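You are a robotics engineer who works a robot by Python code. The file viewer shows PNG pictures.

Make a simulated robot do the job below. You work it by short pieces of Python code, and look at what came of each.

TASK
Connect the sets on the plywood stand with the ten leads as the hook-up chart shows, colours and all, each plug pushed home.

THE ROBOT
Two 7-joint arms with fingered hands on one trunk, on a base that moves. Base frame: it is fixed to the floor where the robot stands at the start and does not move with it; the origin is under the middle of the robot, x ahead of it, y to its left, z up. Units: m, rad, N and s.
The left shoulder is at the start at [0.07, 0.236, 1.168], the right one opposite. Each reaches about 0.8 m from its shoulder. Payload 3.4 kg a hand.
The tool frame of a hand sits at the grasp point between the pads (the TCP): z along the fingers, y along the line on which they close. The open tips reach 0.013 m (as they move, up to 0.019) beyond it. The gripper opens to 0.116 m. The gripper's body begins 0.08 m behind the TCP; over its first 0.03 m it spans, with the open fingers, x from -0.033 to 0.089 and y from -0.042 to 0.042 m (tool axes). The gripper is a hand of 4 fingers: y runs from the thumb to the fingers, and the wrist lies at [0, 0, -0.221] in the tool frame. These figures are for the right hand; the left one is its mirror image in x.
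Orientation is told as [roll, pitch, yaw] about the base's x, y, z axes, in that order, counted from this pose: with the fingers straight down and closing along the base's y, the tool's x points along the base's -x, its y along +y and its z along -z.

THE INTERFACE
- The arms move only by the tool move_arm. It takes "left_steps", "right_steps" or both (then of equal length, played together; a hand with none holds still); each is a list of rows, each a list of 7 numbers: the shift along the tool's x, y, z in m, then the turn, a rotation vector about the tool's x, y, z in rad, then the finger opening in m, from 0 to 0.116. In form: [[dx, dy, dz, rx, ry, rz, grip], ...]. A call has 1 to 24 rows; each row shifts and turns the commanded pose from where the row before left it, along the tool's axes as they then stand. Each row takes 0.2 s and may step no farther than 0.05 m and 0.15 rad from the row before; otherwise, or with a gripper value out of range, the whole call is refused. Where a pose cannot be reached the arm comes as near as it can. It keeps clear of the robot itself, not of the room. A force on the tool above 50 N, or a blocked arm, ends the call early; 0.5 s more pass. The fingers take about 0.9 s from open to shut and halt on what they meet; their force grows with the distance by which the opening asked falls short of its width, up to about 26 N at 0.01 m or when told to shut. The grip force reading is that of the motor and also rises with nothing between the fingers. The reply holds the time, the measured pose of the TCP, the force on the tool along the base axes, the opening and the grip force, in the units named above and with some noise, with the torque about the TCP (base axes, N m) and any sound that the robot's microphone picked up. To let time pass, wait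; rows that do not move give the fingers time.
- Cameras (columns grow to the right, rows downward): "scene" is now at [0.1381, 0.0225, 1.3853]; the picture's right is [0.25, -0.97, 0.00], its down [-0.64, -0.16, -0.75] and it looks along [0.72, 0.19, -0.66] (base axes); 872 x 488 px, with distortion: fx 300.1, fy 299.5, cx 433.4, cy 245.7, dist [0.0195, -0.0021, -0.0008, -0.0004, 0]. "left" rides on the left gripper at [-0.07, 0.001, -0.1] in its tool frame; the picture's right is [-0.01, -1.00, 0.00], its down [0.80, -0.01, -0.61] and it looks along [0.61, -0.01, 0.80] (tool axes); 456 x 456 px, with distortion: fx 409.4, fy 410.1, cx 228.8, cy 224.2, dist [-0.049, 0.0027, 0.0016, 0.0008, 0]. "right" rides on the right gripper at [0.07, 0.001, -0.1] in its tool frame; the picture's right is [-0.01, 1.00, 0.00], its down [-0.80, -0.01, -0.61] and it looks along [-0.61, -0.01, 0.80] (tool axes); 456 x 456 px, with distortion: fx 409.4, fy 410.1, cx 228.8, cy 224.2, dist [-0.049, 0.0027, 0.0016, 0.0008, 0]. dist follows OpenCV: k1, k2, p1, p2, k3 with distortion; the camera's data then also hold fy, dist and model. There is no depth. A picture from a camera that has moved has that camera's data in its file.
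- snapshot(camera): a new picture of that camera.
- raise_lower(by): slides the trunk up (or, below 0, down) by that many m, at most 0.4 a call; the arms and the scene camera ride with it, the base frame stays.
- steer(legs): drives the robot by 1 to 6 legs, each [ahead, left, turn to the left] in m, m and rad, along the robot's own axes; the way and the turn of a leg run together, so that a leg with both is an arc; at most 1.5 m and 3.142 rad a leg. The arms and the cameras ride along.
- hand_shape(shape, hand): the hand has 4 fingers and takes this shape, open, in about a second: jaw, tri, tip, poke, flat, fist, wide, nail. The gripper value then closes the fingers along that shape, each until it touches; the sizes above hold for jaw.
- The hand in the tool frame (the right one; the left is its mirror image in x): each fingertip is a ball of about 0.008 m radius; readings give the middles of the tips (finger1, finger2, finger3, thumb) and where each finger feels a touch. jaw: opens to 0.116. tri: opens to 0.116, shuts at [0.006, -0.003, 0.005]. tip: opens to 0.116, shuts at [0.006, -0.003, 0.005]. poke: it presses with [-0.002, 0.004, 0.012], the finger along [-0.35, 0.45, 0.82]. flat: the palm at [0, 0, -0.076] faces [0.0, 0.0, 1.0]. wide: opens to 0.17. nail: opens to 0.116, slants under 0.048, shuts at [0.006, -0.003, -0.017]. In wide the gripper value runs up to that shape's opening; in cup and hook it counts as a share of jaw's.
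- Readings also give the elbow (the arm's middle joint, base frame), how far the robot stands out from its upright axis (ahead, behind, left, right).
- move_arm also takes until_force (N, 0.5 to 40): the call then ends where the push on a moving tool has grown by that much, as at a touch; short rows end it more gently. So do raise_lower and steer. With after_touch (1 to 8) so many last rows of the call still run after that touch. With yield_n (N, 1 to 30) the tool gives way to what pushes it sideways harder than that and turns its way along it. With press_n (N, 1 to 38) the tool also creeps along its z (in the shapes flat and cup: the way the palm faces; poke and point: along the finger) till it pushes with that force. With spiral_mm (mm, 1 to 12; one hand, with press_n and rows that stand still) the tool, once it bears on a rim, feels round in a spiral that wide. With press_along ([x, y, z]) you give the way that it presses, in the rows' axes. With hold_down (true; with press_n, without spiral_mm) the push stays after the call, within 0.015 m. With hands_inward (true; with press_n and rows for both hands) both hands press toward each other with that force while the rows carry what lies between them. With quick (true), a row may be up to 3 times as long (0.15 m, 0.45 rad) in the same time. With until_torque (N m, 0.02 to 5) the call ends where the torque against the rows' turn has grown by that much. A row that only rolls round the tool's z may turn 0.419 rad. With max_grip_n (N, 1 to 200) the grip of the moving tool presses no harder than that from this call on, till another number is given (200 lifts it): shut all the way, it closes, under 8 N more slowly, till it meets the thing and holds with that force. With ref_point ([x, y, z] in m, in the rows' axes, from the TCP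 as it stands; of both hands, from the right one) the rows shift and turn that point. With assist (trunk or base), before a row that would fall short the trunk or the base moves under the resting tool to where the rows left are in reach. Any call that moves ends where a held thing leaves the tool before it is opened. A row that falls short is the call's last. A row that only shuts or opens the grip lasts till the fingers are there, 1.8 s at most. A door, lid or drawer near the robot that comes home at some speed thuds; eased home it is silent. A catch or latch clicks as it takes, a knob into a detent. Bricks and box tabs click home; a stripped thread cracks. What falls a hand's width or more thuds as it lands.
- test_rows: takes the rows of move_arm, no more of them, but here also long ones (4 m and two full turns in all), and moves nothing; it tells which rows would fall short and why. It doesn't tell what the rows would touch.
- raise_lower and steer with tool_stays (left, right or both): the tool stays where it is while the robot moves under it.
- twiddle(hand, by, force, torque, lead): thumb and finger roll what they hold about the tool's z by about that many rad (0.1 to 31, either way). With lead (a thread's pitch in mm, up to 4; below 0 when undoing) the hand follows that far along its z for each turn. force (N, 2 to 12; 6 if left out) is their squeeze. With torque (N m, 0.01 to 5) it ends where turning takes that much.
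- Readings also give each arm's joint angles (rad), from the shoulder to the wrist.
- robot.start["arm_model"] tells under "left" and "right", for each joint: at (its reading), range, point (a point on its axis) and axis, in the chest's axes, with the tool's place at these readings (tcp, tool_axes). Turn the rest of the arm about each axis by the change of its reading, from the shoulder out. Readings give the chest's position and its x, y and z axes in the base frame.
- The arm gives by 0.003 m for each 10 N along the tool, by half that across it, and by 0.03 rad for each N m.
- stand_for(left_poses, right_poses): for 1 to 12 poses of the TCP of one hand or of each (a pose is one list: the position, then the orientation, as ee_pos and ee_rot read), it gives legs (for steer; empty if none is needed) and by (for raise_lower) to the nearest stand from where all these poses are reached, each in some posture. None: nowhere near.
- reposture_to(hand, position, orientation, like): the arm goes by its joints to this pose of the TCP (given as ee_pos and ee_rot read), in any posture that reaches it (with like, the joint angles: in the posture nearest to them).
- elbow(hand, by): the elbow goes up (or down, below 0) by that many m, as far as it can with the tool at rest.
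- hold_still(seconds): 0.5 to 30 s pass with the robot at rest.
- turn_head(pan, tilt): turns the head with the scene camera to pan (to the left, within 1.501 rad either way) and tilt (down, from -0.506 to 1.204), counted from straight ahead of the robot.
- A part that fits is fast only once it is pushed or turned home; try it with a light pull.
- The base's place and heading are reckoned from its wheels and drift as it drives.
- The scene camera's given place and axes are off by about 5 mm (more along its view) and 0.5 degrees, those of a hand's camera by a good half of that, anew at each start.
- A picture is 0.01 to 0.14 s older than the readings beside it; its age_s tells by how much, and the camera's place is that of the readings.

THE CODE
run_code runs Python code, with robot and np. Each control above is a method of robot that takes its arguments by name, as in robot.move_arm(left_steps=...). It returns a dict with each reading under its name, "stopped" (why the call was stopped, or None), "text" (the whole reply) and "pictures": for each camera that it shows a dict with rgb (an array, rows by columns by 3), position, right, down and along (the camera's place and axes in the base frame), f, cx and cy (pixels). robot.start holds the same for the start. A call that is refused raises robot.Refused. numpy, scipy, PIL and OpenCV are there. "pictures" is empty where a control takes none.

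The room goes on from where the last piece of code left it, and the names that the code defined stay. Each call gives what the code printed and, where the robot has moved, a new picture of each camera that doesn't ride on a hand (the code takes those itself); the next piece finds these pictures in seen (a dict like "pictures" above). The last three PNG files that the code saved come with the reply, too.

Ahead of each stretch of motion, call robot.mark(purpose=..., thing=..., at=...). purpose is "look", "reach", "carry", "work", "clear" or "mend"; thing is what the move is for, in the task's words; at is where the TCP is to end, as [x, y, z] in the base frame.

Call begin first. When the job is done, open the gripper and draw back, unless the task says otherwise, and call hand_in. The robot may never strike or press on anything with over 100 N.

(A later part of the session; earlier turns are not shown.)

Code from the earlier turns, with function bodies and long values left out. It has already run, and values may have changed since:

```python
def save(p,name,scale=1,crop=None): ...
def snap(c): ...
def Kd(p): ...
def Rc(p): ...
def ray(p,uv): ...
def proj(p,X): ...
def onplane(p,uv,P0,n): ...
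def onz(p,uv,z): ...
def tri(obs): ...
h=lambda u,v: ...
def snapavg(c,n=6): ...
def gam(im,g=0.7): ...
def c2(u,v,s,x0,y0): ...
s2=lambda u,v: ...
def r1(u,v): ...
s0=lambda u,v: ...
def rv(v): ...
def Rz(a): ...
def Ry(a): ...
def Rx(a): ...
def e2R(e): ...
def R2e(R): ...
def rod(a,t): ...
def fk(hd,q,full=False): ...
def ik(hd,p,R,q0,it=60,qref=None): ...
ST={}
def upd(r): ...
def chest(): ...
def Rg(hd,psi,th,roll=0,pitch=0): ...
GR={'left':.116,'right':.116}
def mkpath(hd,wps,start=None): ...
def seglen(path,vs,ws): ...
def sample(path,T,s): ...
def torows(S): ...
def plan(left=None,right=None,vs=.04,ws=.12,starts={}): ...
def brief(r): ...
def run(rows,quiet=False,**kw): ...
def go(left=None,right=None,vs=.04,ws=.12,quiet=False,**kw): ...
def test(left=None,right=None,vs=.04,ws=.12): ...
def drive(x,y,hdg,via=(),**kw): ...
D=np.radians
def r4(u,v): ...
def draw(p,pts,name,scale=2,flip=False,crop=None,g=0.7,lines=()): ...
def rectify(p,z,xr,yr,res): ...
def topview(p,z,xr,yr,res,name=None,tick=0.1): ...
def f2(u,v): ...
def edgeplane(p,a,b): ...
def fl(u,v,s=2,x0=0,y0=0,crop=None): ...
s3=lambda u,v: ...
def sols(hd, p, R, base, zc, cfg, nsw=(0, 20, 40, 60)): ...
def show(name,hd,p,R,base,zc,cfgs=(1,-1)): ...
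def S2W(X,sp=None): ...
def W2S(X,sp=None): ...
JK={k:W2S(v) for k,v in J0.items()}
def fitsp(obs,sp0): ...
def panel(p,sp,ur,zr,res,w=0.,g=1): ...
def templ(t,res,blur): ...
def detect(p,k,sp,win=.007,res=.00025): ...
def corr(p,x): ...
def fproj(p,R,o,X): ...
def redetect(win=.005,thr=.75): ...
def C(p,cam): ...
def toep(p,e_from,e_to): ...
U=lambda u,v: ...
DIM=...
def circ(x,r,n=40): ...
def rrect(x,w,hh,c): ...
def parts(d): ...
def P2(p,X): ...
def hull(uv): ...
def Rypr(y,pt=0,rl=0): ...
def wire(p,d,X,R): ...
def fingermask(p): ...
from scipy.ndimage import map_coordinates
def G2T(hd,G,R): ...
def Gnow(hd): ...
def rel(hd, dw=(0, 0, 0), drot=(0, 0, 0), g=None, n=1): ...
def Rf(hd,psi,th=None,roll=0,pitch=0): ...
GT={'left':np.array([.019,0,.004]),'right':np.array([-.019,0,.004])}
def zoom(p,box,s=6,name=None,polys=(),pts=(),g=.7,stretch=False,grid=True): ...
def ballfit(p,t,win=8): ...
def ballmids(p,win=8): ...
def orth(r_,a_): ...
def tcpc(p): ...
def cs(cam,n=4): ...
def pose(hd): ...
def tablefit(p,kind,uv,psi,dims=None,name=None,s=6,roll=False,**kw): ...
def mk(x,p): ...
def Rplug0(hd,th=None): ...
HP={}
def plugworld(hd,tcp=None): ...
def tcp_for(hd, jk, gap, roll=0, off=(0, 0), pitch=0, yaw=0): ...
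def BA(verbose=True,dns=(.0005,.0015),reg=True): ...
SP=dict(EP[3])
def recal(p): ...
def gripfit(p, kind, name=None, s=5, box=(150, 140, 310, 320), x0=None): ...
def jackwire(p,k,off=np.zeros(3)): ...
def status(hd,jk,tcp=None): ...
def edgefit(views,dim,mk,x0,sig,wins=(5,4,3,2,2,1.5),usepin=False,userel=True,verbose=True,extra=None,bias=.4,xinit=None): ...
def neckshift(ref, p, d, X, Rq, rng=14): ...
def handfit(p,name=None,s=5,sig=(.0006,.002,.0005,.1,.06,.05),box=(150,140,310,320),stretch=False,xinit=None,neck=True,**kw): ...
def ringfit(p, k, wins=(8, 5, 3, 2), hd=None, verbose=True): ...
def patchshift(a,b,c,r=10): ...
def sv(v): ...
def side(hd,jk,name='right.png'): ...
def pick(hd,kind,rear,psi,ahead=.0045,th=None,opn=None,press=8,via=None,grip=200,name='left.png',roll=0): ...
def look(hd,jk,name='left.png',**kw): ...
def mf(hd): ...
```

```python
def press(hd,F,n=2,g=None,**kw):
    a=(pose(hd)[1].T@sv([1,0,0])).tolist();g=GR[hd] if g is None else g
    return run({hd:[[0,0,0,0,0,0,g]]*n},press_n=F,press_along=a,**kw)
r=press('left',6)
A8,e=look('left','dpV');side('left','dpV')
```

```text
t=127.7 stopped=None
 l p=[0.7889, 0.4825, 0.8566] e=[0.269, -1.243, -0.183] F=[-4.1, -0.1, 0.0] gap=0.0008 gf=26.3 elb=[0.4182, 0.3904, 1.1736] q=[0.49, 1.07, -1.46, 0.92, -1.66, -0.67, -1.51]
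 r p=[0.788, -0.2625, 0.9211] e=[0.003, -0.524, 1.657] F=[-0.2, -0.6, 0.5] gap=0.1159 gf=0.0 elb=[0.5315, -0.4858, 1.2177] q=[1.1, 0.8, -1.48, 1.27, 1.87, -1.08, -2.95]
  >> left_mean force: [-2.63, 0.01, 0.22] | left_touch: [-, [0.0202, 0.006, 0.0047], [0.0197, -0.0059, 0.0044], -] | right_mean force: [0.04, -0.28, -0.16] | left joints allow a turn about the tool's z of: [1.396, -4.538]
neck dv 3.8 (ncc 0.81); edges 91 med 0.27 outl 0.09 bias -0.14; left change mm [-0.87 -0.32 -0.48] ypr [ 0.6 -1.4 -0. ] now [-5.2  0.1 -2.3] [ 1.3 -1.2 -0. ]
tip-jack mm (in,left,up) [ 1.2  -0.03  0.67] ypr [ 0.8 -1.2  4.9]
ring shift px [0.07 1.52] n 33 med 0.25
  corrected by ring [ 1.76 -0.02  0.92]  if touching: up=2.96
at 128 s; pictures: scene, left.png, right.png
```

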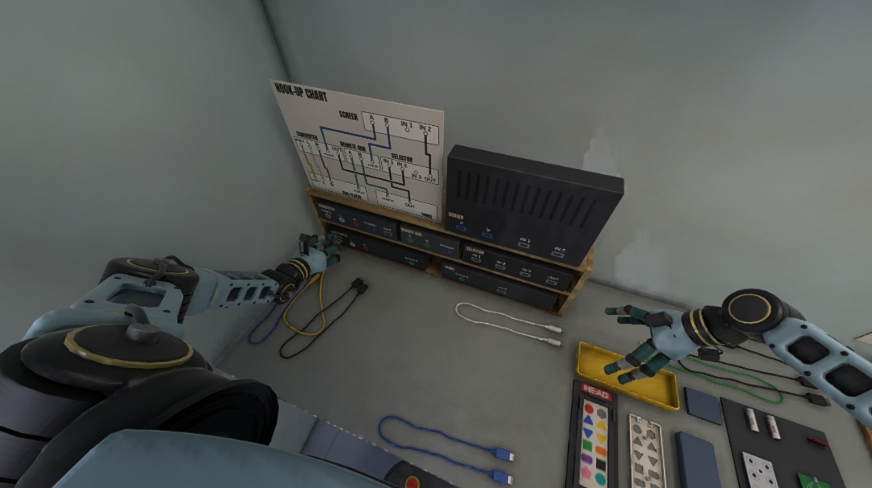

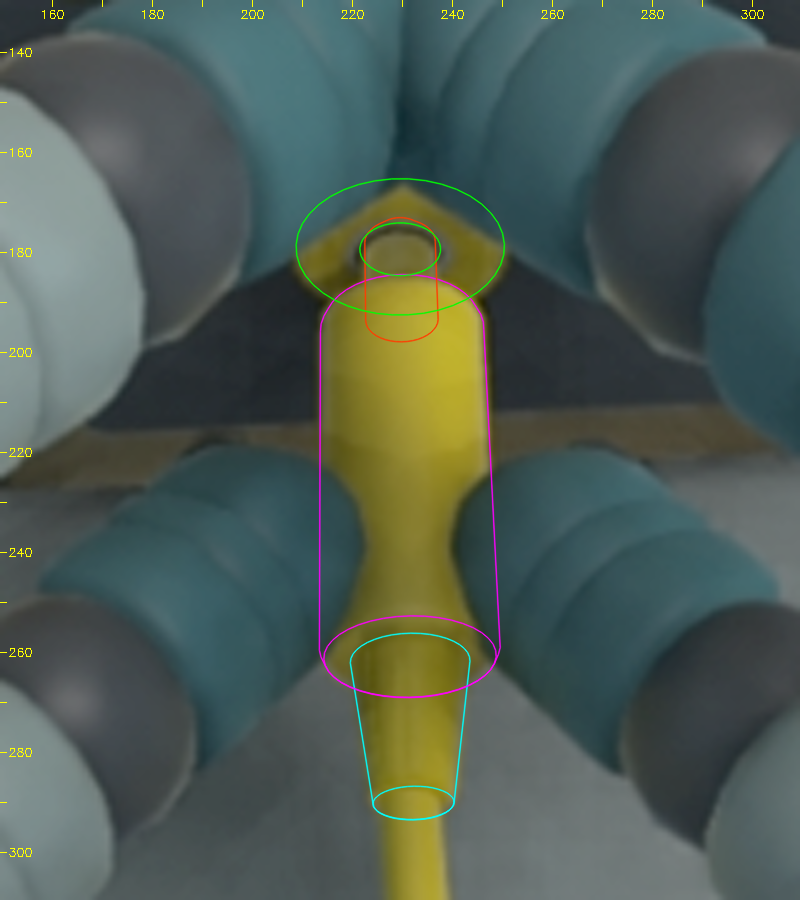

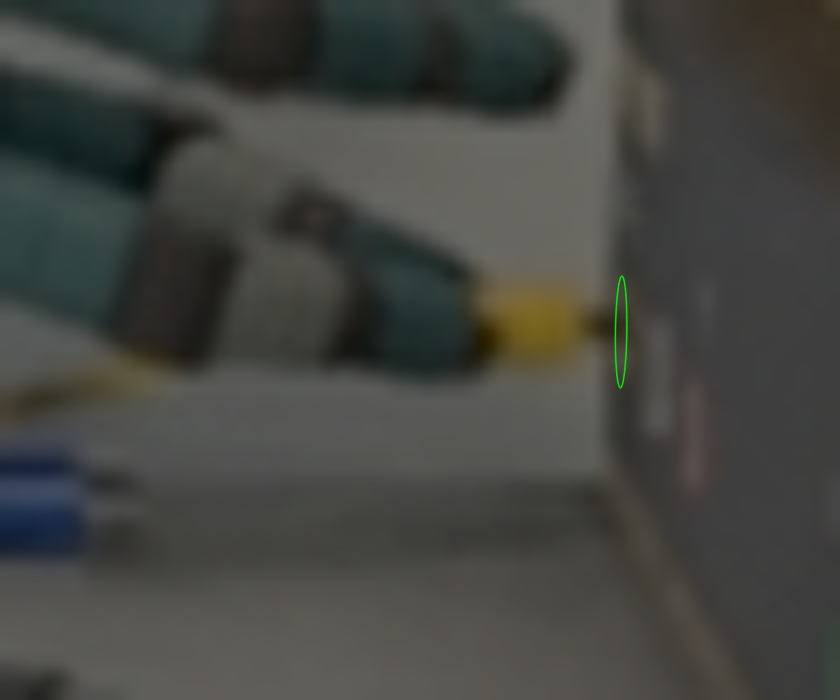

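```python
r=press('left',8,n=2,spiral_mm=1)
A8,e=look('left','dpV');side('left','dpV')
```

```text
t=144.4 stopped=None
 l p=[0.7956, 0.4841, 0.8587] e=[0.172, -1.107, -0.08] F=[-4.8, -2.7, -0.5] gap=0.0010 gf=26.3 elb=[0.4159, 0.3979, 1.1956] q=[0.54, 1.14, -1.43, 1.04, -1.63, -0.45, -1.56]
 r p=[0.7882, -0.263, 0.9222] e=[0.003, -0.524, 1.657] F=[-0.1, 0.5, -0.3] gap=0.1159 gf=0.0 elb=[0.5323, -0.4873, 1.2197] q=[1.1, 0.81, -1.48, 1.27, 1.87, -1.08, -2.95]
  >> left_mean force: [-4.06, -0.67, 0.9] | left_touch: [-, [0.0197, 0.0059, 0.0054], [0.02, -0.0053, 0.0057], -] | right_mean force: [-0.01, -0.1, 0.01] | left joints allow a turn about the tool's z of: [1.396, -4.538] | the left tool went since the first touch: [0.0051, 0.0016, 0.0011]
neck dv 7.9 (ncc 0.85); edges 99 med 0.19 outl 0.08 bias -0.30; left change mm [-1.39 -0.37 -0.66] ypr [-1.3 -7.9 -0. ] now [-5.7  0.2 -3. ] [-0.6 -7.7 -0. ]
tip-jack mm (in,left,up) [4.45 0.16 0.25] ypr [-0.8  0.7  4.5]
ring shift px [ 0.08 -0.7 ] n 30 med 0.18
  corrected by ring [4.2  0.19 0.17]  if touching: up=6.84
at 144 s; pictures: scene, left.png, right.png
```

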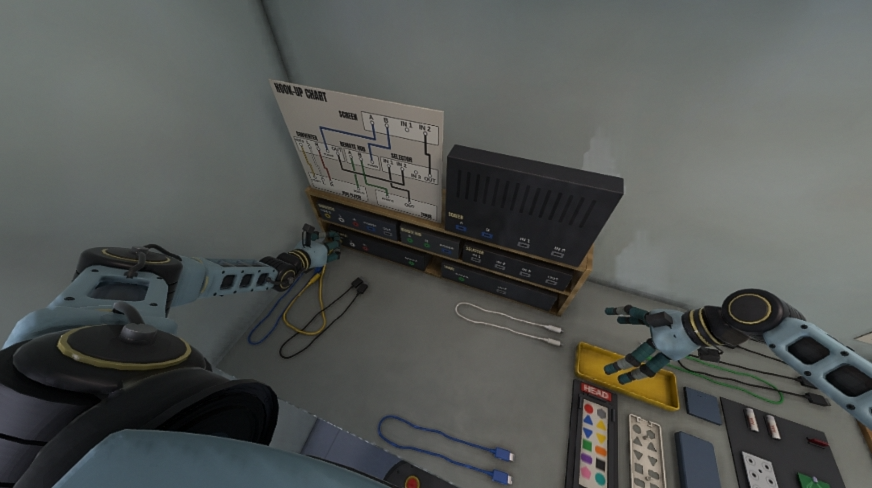

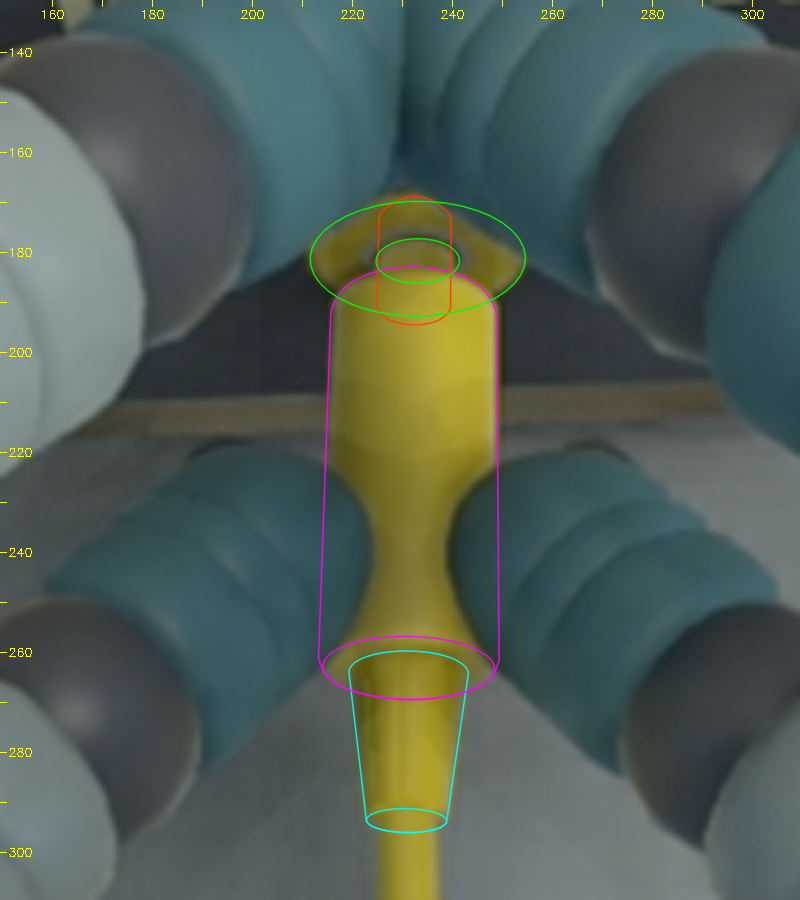

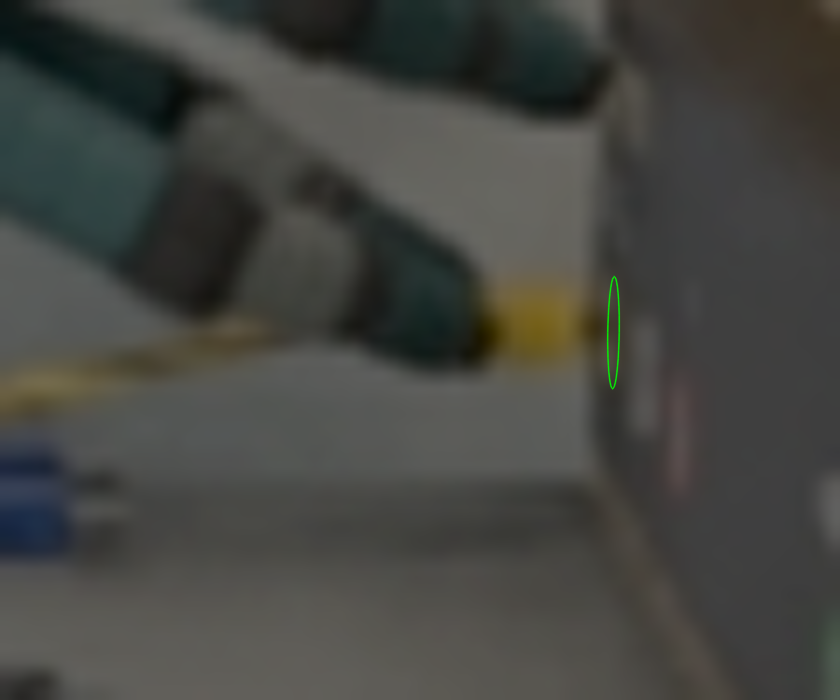

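```python
p0,R0_=pose('left');Gp=plugworld('left')[0]+plugworld('left')[1][:,0]*.0057;Q=rv(sv([0,-D(8),0]))
r=go(left=[(Gp+Q@(p0-Gp),Q@R0_,0)],vs=.003,ws=.04)
A8,e=look('left','dpV',name='left0.png')
r=run({'left':rel('left',sv([.008,0,0]),n=10)},until_force=5)
A8,e=look('left','dpV');side('left','dpV')
```

```text
t=145.9 stopped=None
 l p=[0.7922, 0.4858, 0.8572] e=[0.245, -1.241, -0.149] F=[-3.0, -2.3, 0.4] gap=0.0010 gf=25.8 elb=[0.4175, 0.3891, 1.1745] q=[0.48, 1.07, -1.43, 0.93, -1.66, -0.65, -1.52]
 r p=[0.7886, -0.2628, 0.922] e=[0.003, -0.524, 1.657] F=[-0.7, 0.6, -1.0] gap=0.1159 gf=0.0 elb=[0.5323, -0.4873, 1.2197] q=[1.1, 0.8, -1.48, 1.27, 1.87, -1.08, -2.95]
  >> left_touch: [-, [0.0205, 0.0059, 0.0043], [0.0202, -0.0049, 0.005], -] | left joints allow a turn about the tool's z of: [1.396, -4.538]
neck dv 7.0 (ncc 0.85); edges 91 med 0.19 outl 0.10 bias -0.14; left change mm [-1.79 -0.29 -0.87] ypr [-2.5 -1.6  0. ] now [-6.1  0.4 -2.7] [-1.8 -1.4 -0. ]
tip-jack mm (in,left,up) [3.44 1.24 0.95] ypr [-1.6 -0.8  4.6]
ring shift px [-3.51 -0.01] n 59 med 0.28
  corrected by ring [ 3.41 -0.09  0.9 ]  if touching: up=5.06
t=147.6 stopped=stopped in row 6 (left hand): the force on the tool changed by as much as was asked; the commanded pose now lies on the row's line, as far along as the tool got
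 l p=[0.7929, 0.4858, 0.8566] e=[0.24, -1.233, -0.145] F=[-3.8, -1.6, -0.4] gap=0.0011 gf=26.0 elb=[0.4175, 0.3891, 1.1745] q=[0.49, 1.07, -1.43, 0.93, -1.67, -0.64, -1.51]
 r p=[0.7886, -0.2629, 0.9219] e=[0.003, -0.524, 1.657] F=[-0.5, 0.1, -0.5] gap=0.1159 gf=0.0 elb=[0.5364, -0.486, 1.2177] q=[1.1, 0.8, -1.48, 1.27, 1.87, -1.08, -2.95]
  >> left_touch: [-, [0.0204, 0.0062, 0.0045], [0.02, -0.0051, 0.0051], -] | left joints allow a turn about the tool's z of: [1.396, -4.538] | stopped in row 6 (left hand): the force on the tool changed by as much as was asked; the commanded pose now lies on the row's line, as far along as the tool got
neck dv 8.2 (ncc 0.86); edges 94 med 0.21 outl 0.12 bias -0.17; left change mm [-1.89 -0.16 -0.89] ypr [-2.6 -3.9  0. ] now [-6.2  0.5 -2.9] [-2.  -3.7 -0. ]
tip-jack mm (in,left,up) [ 4.11 -0.75  0.58] ypr [-2.  -2.8  4.4]
ring shift px [ 1.89 -0.12] n 48 med 0.25
  corrected by ring [ 4.08 -0.04  0.59]  if touching: up=5.59
at 148 s; pictures: scene, left0.png, left.png, right.png
```

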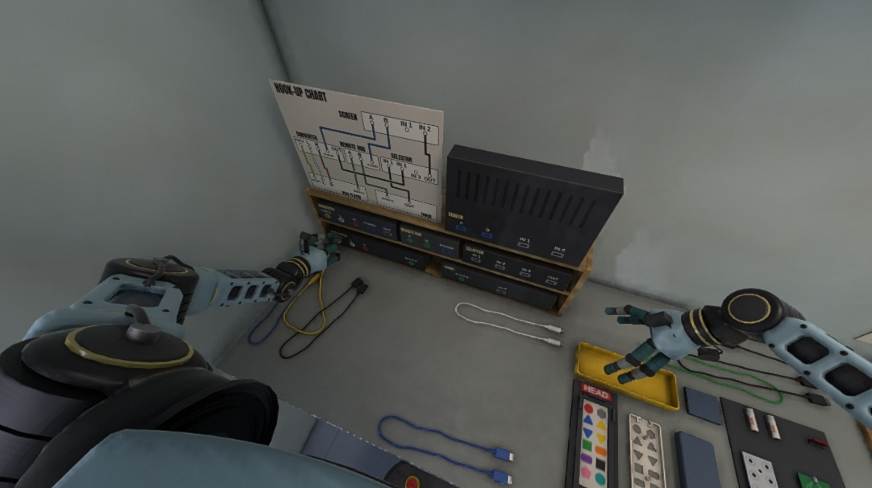

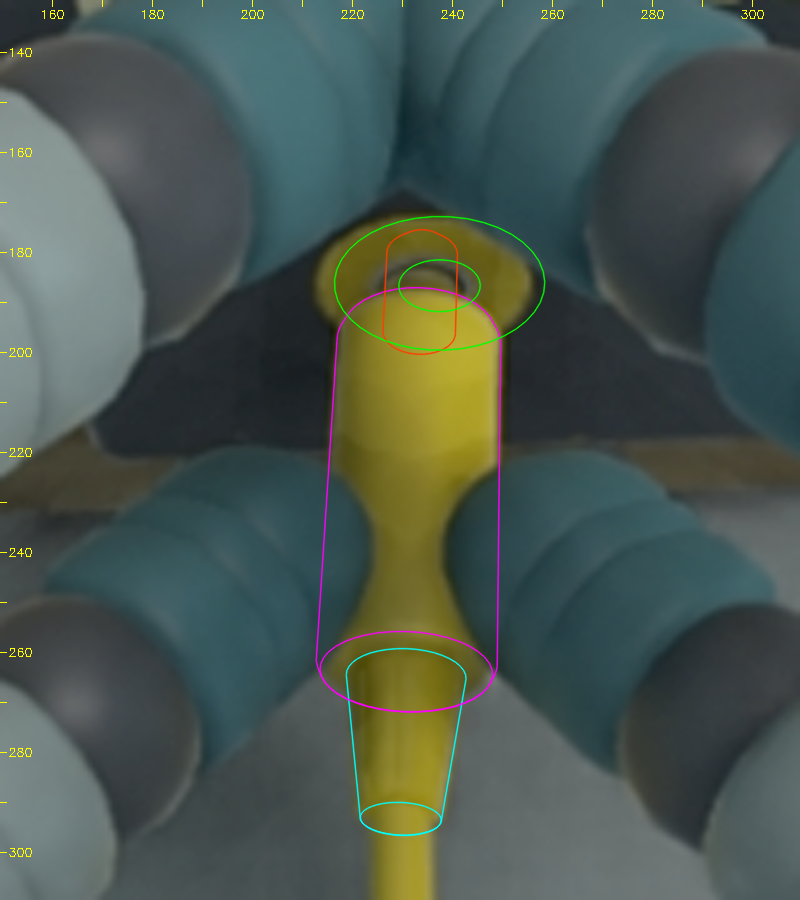

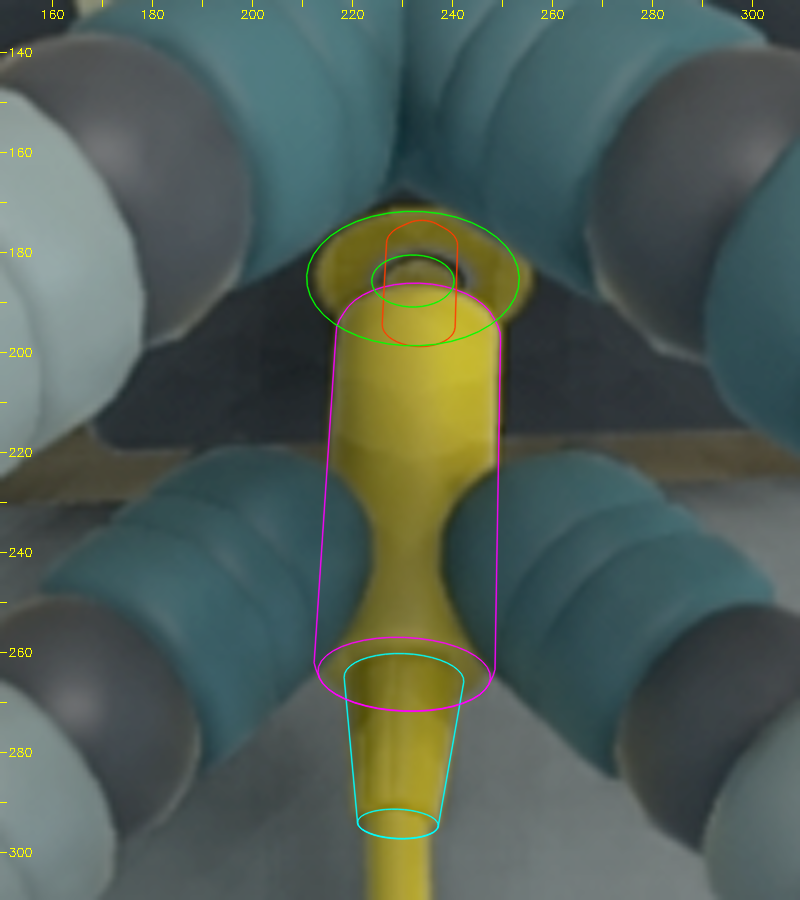

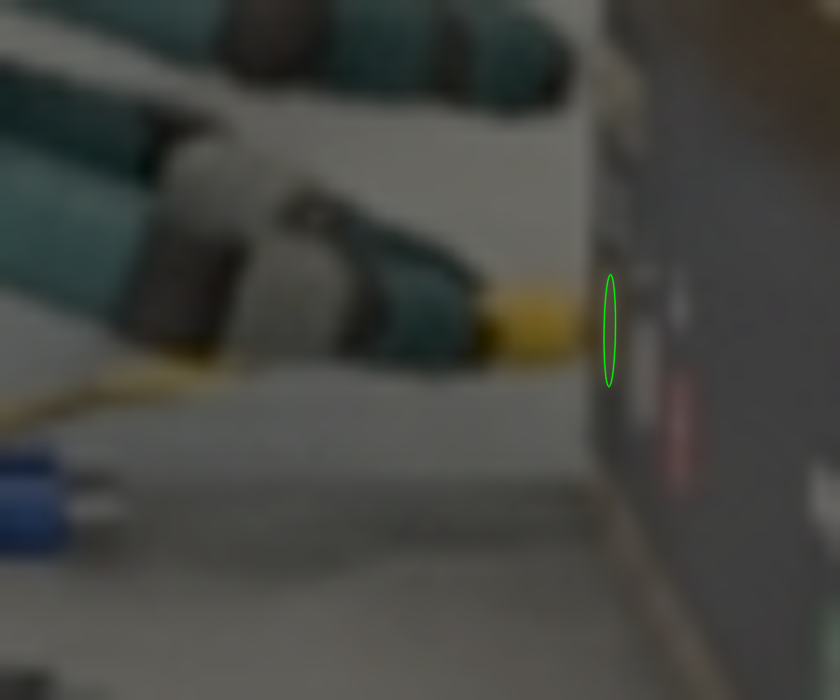

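```python
r=run({'left':rel('left',g=.016)})
Rp=Rf('left',SP['yaw'],D(70),D(4));G=S2W(JK['dpV']+[-(.0287+.0085-.004+.0075),0,-.001])
robot.mark(purpose='work',thing='yellow plug home in disc player VIDEO',at=G2T('left',G,Rp).tolist())
r=go(left=[(G2T('left',G,Rp),Rp,.016)],vs=.005,ws=.04)
def socketfit(p,kind,jk,depth,name='left.png',s=5,stretch=False,fixdepth=False):
    # plug sitting in its socket: depth, yaw and pitch about the mouth
    d=DIM[kind];x_r=ringfit(p,jk,verbose=False);J=JK[jk].copy();u0=P2(p,S2W(J))[0];Jm=np.array([P2(p,S2W(J+v))[0]-u0 for v in np.eye(3)*1e-3]).T
    S_=np.diag([1.,1,.5]);dd=S_@Jm.T@np.linalg.solve(Jm@S_@Jm.T,x_r)*1e-3 if x_r is not None else np.zeros(3);Jw=S2W(J+dd)
    def mk(x,p):
        R=Rz(SP['yaw'])@Rypr(x[1],x[2]);return d,Jw+sv([0,x[3],0])-R[:,0]*(d['L']+d['Lp']-x[0]),R
    x,M=edgefit([p],None,mk,[depth,0,0,0],[.004,.1,.05,.0003],wins=(8,6,4,3,2,1.5));_,X,R=mk(x,p)
    print('ring',x_r,'depth %.2f of %.1f yaw %.1f pitch %.1f'%(x[0]*1e3,d['Lp']*1e3,np.degrees(x[1]),np.degrees(x[2])))
    c=P2(p,X+R[:,0]*.012)[0]
    zoom(p,(c[0]-80,c[1]-85,c[0]+80,c[1]+85),s,name,wire(p,d,X,R)+jackwire(p,jk,dd),[(m[6],(255,0,0)) for m in M[::3]],stretch=stretch)
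    if 'tcp' in p:
        o,Rt=p['tcp'];print('  G from rear face (ahead,left,up) mm',np.round(R.T@(o+Rt@GT[p['cam']]-X)*1e3,2))
    return X,R,x
A9=cs('left',6);X,R,x=socketfit(A9,'rca','dpV',.004);side('left','dpV')
```

```text
t=149.5 stopped=None
 l p=[0.7927, 0.4863, 0.8565] e=[0.238, -1.233, -0.143] F=[-0.1, -0.4, 0.0] gap=0.0160 gf=0.0 elb=[0.4162, 0.3925, 1.1743] q=[0.49, 1.07, -1.43, 0.93, -1.66, -0.64, -1.51]
 r p=[0.7889, -0.2624, 0.9205] e=[0.003, -0.524, 1.657] F=[0.5, 0.0, -0.2] gap=0.1159 gf=0.0 elb=[0.5321, -0.4867, 1.2173] q=[1.1, 0.81, -1.48, 1.28, 1.87, -1.08, -2.95]
  >> left_mean force: [-0.25, -0.77, 0.14] | right_mean force: [-0.08, 0.15, 0.03] | left joints allow a turn about the tool's z of: [1.396, -4.538]
t=150.9 stopped=None
 l p=[0.7807, 0.4828, 0.8542] e=[0.205, -1.227, -0.102] F=[0.4, 0.4, 0.5] gap=0.0160 gf=0.1 elb=[0.4104, 0.3945, 1.1773] q=[0.45, 1.1, -1.42, 0.99, -1.62, -0.65, -1.55]
 r p=[0.789, -0.2623, 0.9205] e=[0.003, -0.524, 1.657] F=[0.2, 0.1, 0.6] gap=0.1159 gf=0.1 elb=[0.5321, -0.4867, 1.2173] q=[1.1, 0.81, -1.48, 1.28, 1.87, -1.08, -2.95]
  >> left joints allow a turn about the tool's z of: [1.396, -4.538]
edges 141 med 0.21 outl 0.06 bias -0.20; ring [3.0425 0.9826] depth 3.72 of 8.5 yaw -2.1 pitch -0.5
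  G from rear face (ahead,left,up) mm [-6.   -2.29  0.24]
at 151 s; pictures: scene, left.png, right.png
```

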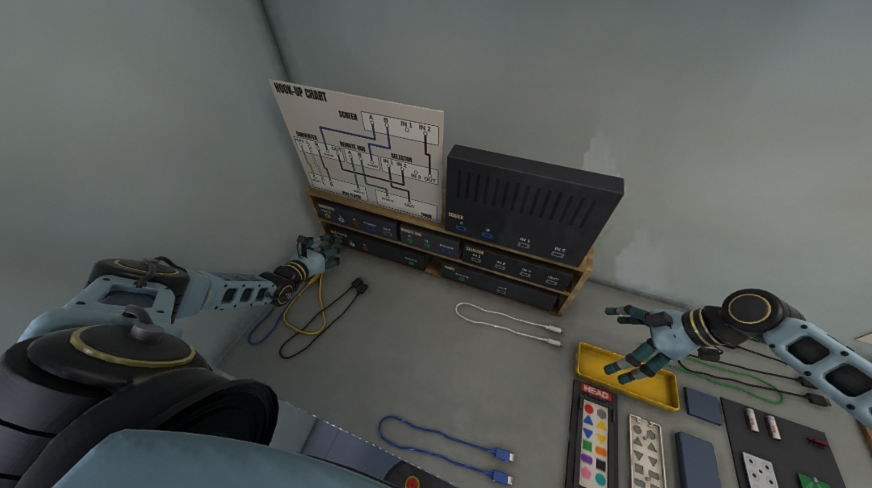

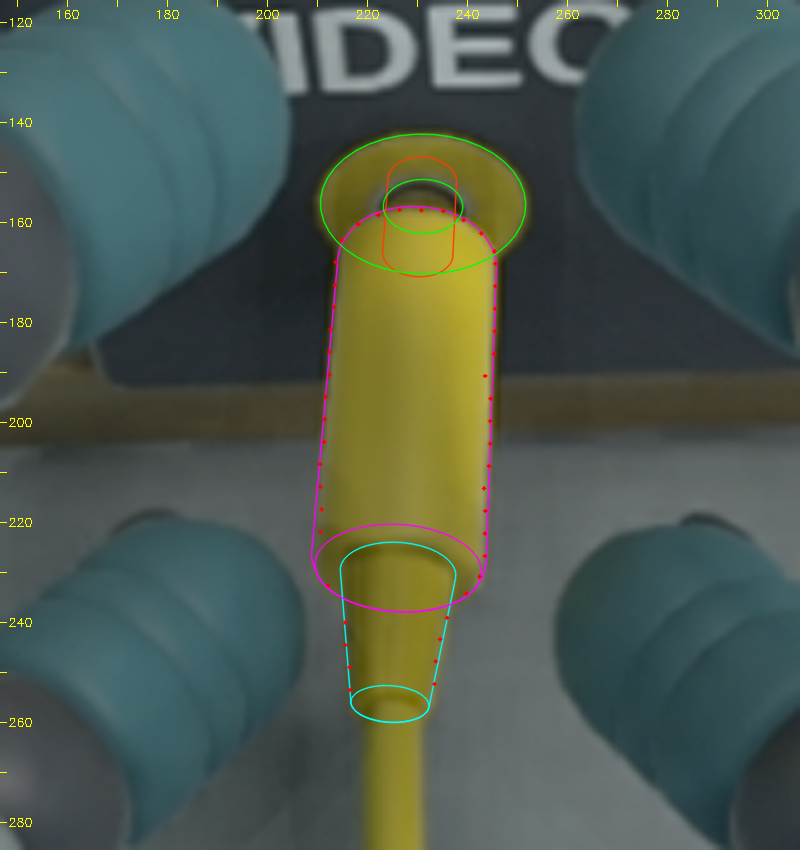

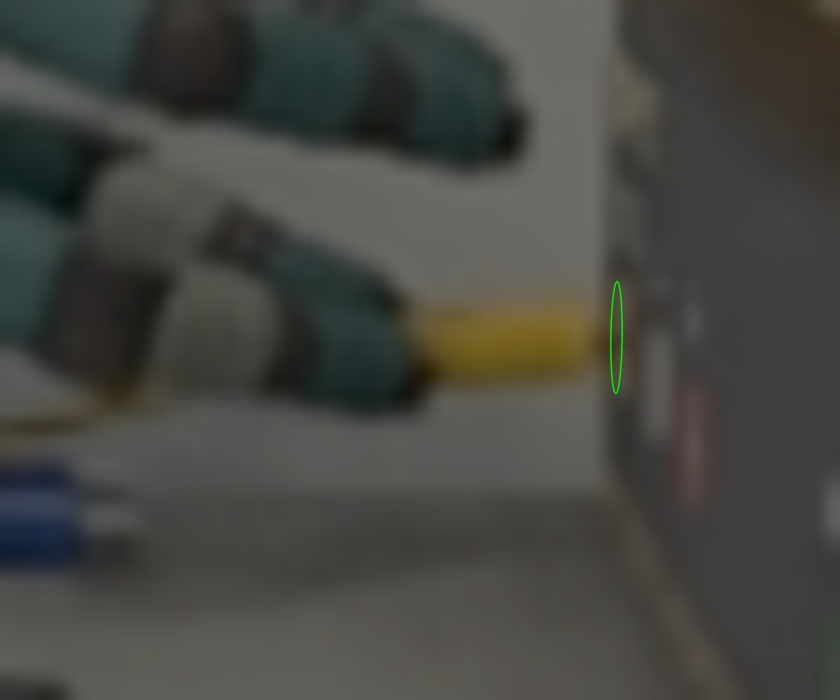

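```python
r=run({'left':rel('left',sv([0,.0012,-.0035]),n=2)+rel('left',g=0)})
print(r['left_fingertips'])
A9=cs('left',6);X,R,x=socketfit(A9,'rca','dpV',.004);side('left','dpV')
```

```text
t=153.0 stopped=None
 l p=[0.78, 0.4851, 0.8518] e=[0.202, -1.227, -0.1] F=[0.4, 0.7, -2.6] gap=0.0000 gf=26.3 elb=[0.4089, 0.3922, 1.1749] q=[0.45, 1.09, -1.43, 0.96, -1.64, -0.66, -1.53]
 r p=[0.789, -0.2621, 0.9205] e=[0.003, -0.524, 1.657] F=[-0.5, -0.7, 0.6] gap=0.1159 gf=0.0 elb=[0.5321, -0.4867, 1.2173] q=[1.1, 0.81, -1.48, 1.28, 1.87, -1.08, -2.95]
  >> left joints allow a turn about the tool's z of: [1.396, -4.538]
[[-0.0187, 0.0057, 0.0031], [0.0189, 0.0015, 0.0023], [0.0192, -0.0037, 0.0033], [-0.019, -0.0043, 0.0031]]
edges 58 med 0.25 outl 0.10 bias 0.20; ring None depth 6.81 of 8.5 yaw 1.8 pitch 1.1
  G from rear face (ahead,left,up) mm [-9.39  1.78 -5.75]
at 153 s; pictures: scene, left.png, right.png
```

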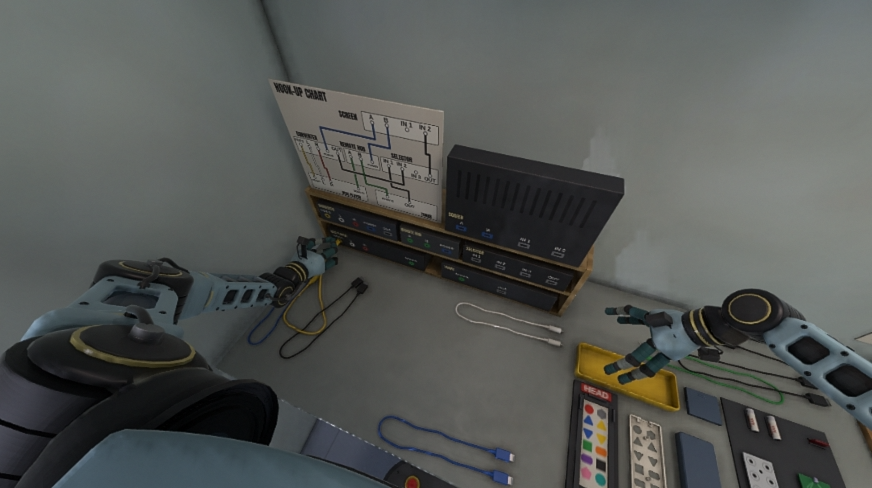

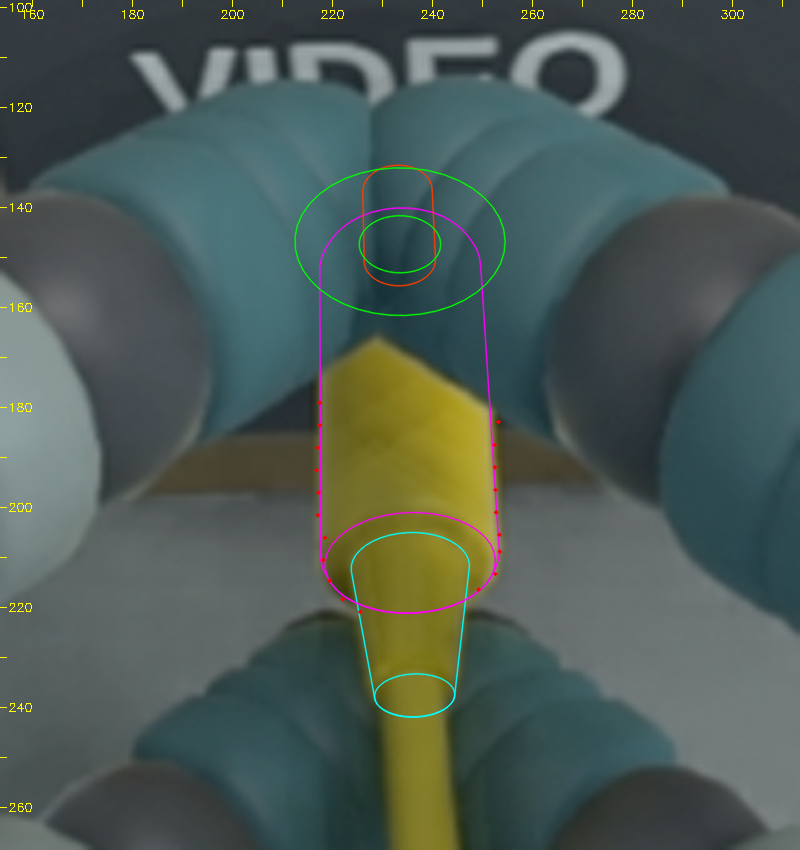

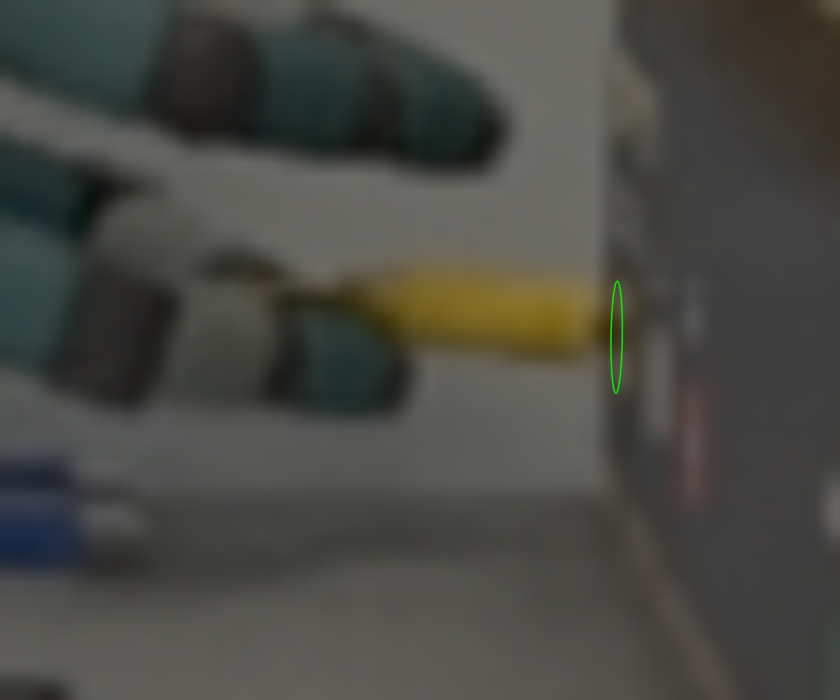

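```python
r=run({'left':rel('left',g=.018)},quiet=True)
r=run({'left':rel('left',sv([.0105,0,.0005]),n=3)})
NECK=np.array([-.005,0,.0033])
def neckloc(p,ref,Xr,Rr,d,guess,rng=12):
    a,b,uu,vv=neckshift(ref,p,d,Xr,Rr);u0=P2(ref,Xr+Rr@NECK)[0];g=guess-u0;ds=np.arange(-rng,rng+.01,.1)
    sc=[np.corrcoef(a,map_coordinates(b,[vv+g[1]+dv,uu+g[0]],order=1))[0,1] for dv in ds];i=int(np.argmax(sc));return guess[1]+ds[i],sc[i]
def refpose(hd):
    H=HP[hd];o,R=H['ref']['tcp'];Q=Rplug0(hd);return o+R@(GT[hd]+Q@H['x0'][:3]),R@Q@Rypr(*H['x0'][3:])
def socketfit(p,kind,jk,depth,name='left.png',s=5,stretch=False,neck=True):
    d=DIM[kind];hd=p['cam'];keep=HP.pop(hd);x_r=ringfit(p,jk,verbose=False);HP[hd]=keep
    J=JK[jk].copy();u0=P2(p,S2W(J))[0];Jm=np.array([P2(p,S2W(J+v))[0]-u0 for v in np.eye(3)*1e-3]).T
    S_=np.diag([1.,1,.5]);dd=S_@Jm.T@np.linalg.solve(Jm@S_@Jm.T,x_r)*1e-3 if x_r is not None else np.zeros(3);Jw=S2W(J+dd)
    def mk(x,p):
        R=Rz(SP['yaw'])@Rypr(x[1],x[2]);return d,Jw+sv([0,x[3],0])-R[:,0]*(d['L']+d['Lp']-x[0]),R
    sg=[.004,.1,.06,.0003]
    x,M=edgefit([p],None,mk,[depth,0,0,0],sg,wins=(8,6,4,3,2),verbose=False);ex=None
    if neck:
        pt=lambda x:(lambda m:P2(p,m[1]+m[2]@NECK)[0])(mk(x,p));v,sc=neckloc(p,HP[hd]['ref'],*refpose(hd),d,pt(x));print('neck %.1f ncc %.2f'%(v-pt(x)[1],sc),end='; ')
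        if sc>.45: ex=lambda x:[(pt(x)[1]-v)/.3]
    x,M=edgefit([p],None,mk,[depth,0,0,0],sg,wins=(3,2,1.5),xinit=x,extra=ex);_,X,R=mk(x,p)
    print('ring',x_r,'DEPTH %.2f of %.1f yaw %.1f pitch %.1f'%(x[0]*1e3,d['Lp']*1e3,np.degrees(x[1]),np.degrees(x[2])))
    c=P2(p,X+R[:,0]*.012)[0]
    zoom(p,(c[0]-80,c[1]-85,c[0]+80,c[1]+85),s,name,wire(p,d,X,R)+jackwire(p,jk,dd),[(m[6],(255,0,0)) for m in M[::3]],stretch=stretch)
    o,Rt=p['tcp'];g=R.T@(o+Rt@GT[hd]-X);print('  G from rear face (ahead,left,up) mm',np.round(g*1e3,2),' G from socket axis',np.round((W2S(o+Rt@GT[hd])-W2S(Jw))*1e3,2))
    return g,x
A9=cs('left',6);g,x=socketfit(A9,'rca','dpV',.004);side('left','dpV')
```

```text
t=155.3 stopped=None
 l p=[0.7914, 0.4851, 0.8513] e=[0.203, -1.227, -0.101] F=[0.3, 0.3, 0.0] gap=0.0183 gf=0.0 elb=[0.4189, 0.386, 1.1725] q=[0.48, 1.06, -1.43, 0.91, -1.67, -0.64, -1.49]
 r p=[0.7889, -0.2624, 0.9206] e=[0.003, -0.524, 1.657] F=[-0.5, -1.0, -0.1] gap=0.1159 gf=0.1 elb=[0.5321, -0.4867, 1.2173] q=[1.1, 0.81, -1.48, 1.28, 1.87, -1.08, -2.95]
  >> left joints allow a turn about the tool's z of: [1.396, -4.363]
neck -0.0 ncc 0.75; edges 143 med 0.22 outl 0.08 bias -0.03; ring [1.3408 0.4896] DEPTH 4.10 of 8.5 yaw 1.7 pitch 4.6
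  G from rear face (ahead,left,up) mm [ 4.46  2.1  -5.92]  G from socket axis [-29.07   1.3   -3.58]
at 155 s; pictures: scene, left.png, right.png
```

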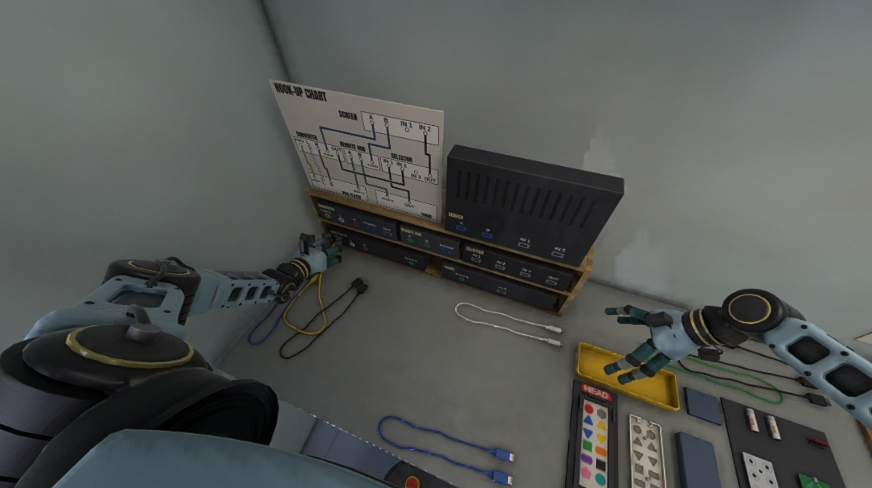

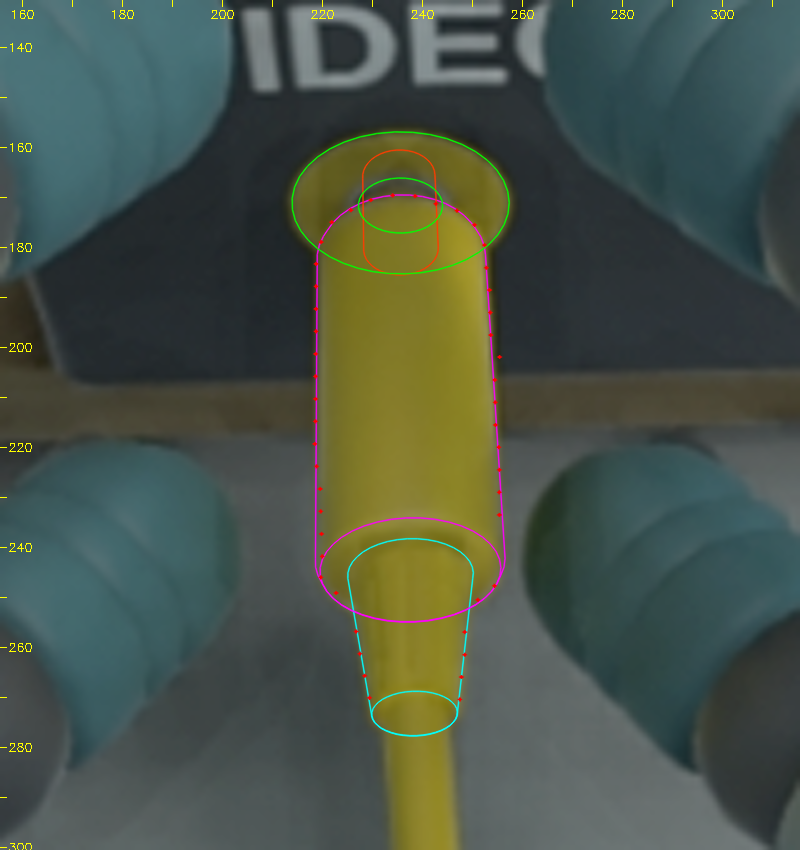

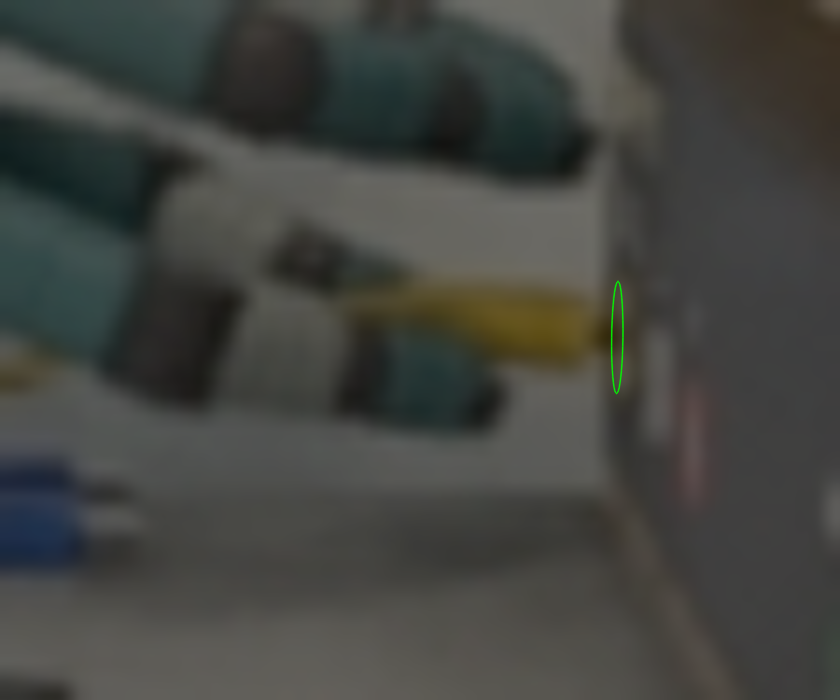

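```python
r=run({'left':rel('left',sv([0,-.0017,.0062]),n=3)})
A9=cs('left',6);g,x=socketfit(A9,'rca','dpV',.004,name=None)
if abs(g[2])>.0009:
    r=run({'left':rel('left',sv([0,-g[1]*.7,-g[2]]),n=1)},quiet=True)
    A9=cs('left',6);g,x=socketfit(A9,'rca','dpV',.004,name=None)
r=run({'left':rel('left',g=0)})
A9=cs('left',6);g,x=socketfit(A9,'rca','dpV',.004);side('left','dpV')
```

```text
t=156.2 stopped=None
 l p=[0.7916, 0.4839, 0.8578] e=[0.202, -1.227, -0.099] F=[-0.2, -0.8, 0.2] gap=0.0183 gf=0.1 elb=[0.4114, 0.3926, 1.1798] q=[0.48, 1.09, -1.42, 0.97, -1.64, -0.63, -1.53]
 r p=[0.789, -0.2624, 0.9205] e=[0.003, -0.524, 1.657] F=[0.7, -0.2, 0.6] gap=0.1159 gf=0.1 elb=[0.5321, -0.4867, 1.2173] q=[1.1, 0.81, -1.48, 1.28, 1.87, -1.08, -2.95]
  >> left joints allow a turn about the tool's z of: [1.396, -4.538]
neck -1.4 ncc 0.44; edges 152 med 0.31 outl 0.07 bias -0.33; ring [0.9697 0.2887] DEPTH 4.56 of 8.5 yaw 1.6 pitch 2.4
  G from rear face (ahead,left,up) mm [4.16 0.62 0.85]  G from socket axis [-28.43  -0.21   2.03]
t=157.7 stopped=None
 l p=[0.7916, 0.4841, 0.858] e=[0.205, -1.229, -0.103] F=[0.2, 0.4, 0.4] gap=0.0022 gf=26.0 elb=[0.4114, 0.3926, 1.1798] q=[0.48, 1.09, -1.42, 0.96, -1.64, -0.63, -1.53]
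 r p=[0.7889, -0.2623, 0.9205] e=[0.003, -0.524, 1.657] F=[0.2, 0.0, 0.3] gap=0.1159 gf=0.3 elb=[0.5321, -0.4867, 1.2173] q=[1.1, 0.81, -1.48, 1.28, 1.87, -1.08, -2.95]
  >> left_mean force: [-0.18, -0.12, -0.15] | left_touch: [-, [0.0202, 0.0046, 0.0049], [0.0195, -0.0072, 0.0051], -] | right_mean force: [0.0, 0.1, 0.05] | left joints allow a turn about the tool's z of: [1.396, -4.538]
neck 2.7 ncc 0.73; edges 94 med 0.22 outl 0.06 bias -0.09; ring [0.6597 1.6626] DEPTH 4.29 of 8.5 yaw 1.6 pitch 2.4
  G from rear face (ahead,left,up) mm [4.91 0.71 1.22]  G from socket axis [-27.94  -0.1    2.38]
at 158 s; pictures: scene, left.png, right.png
```

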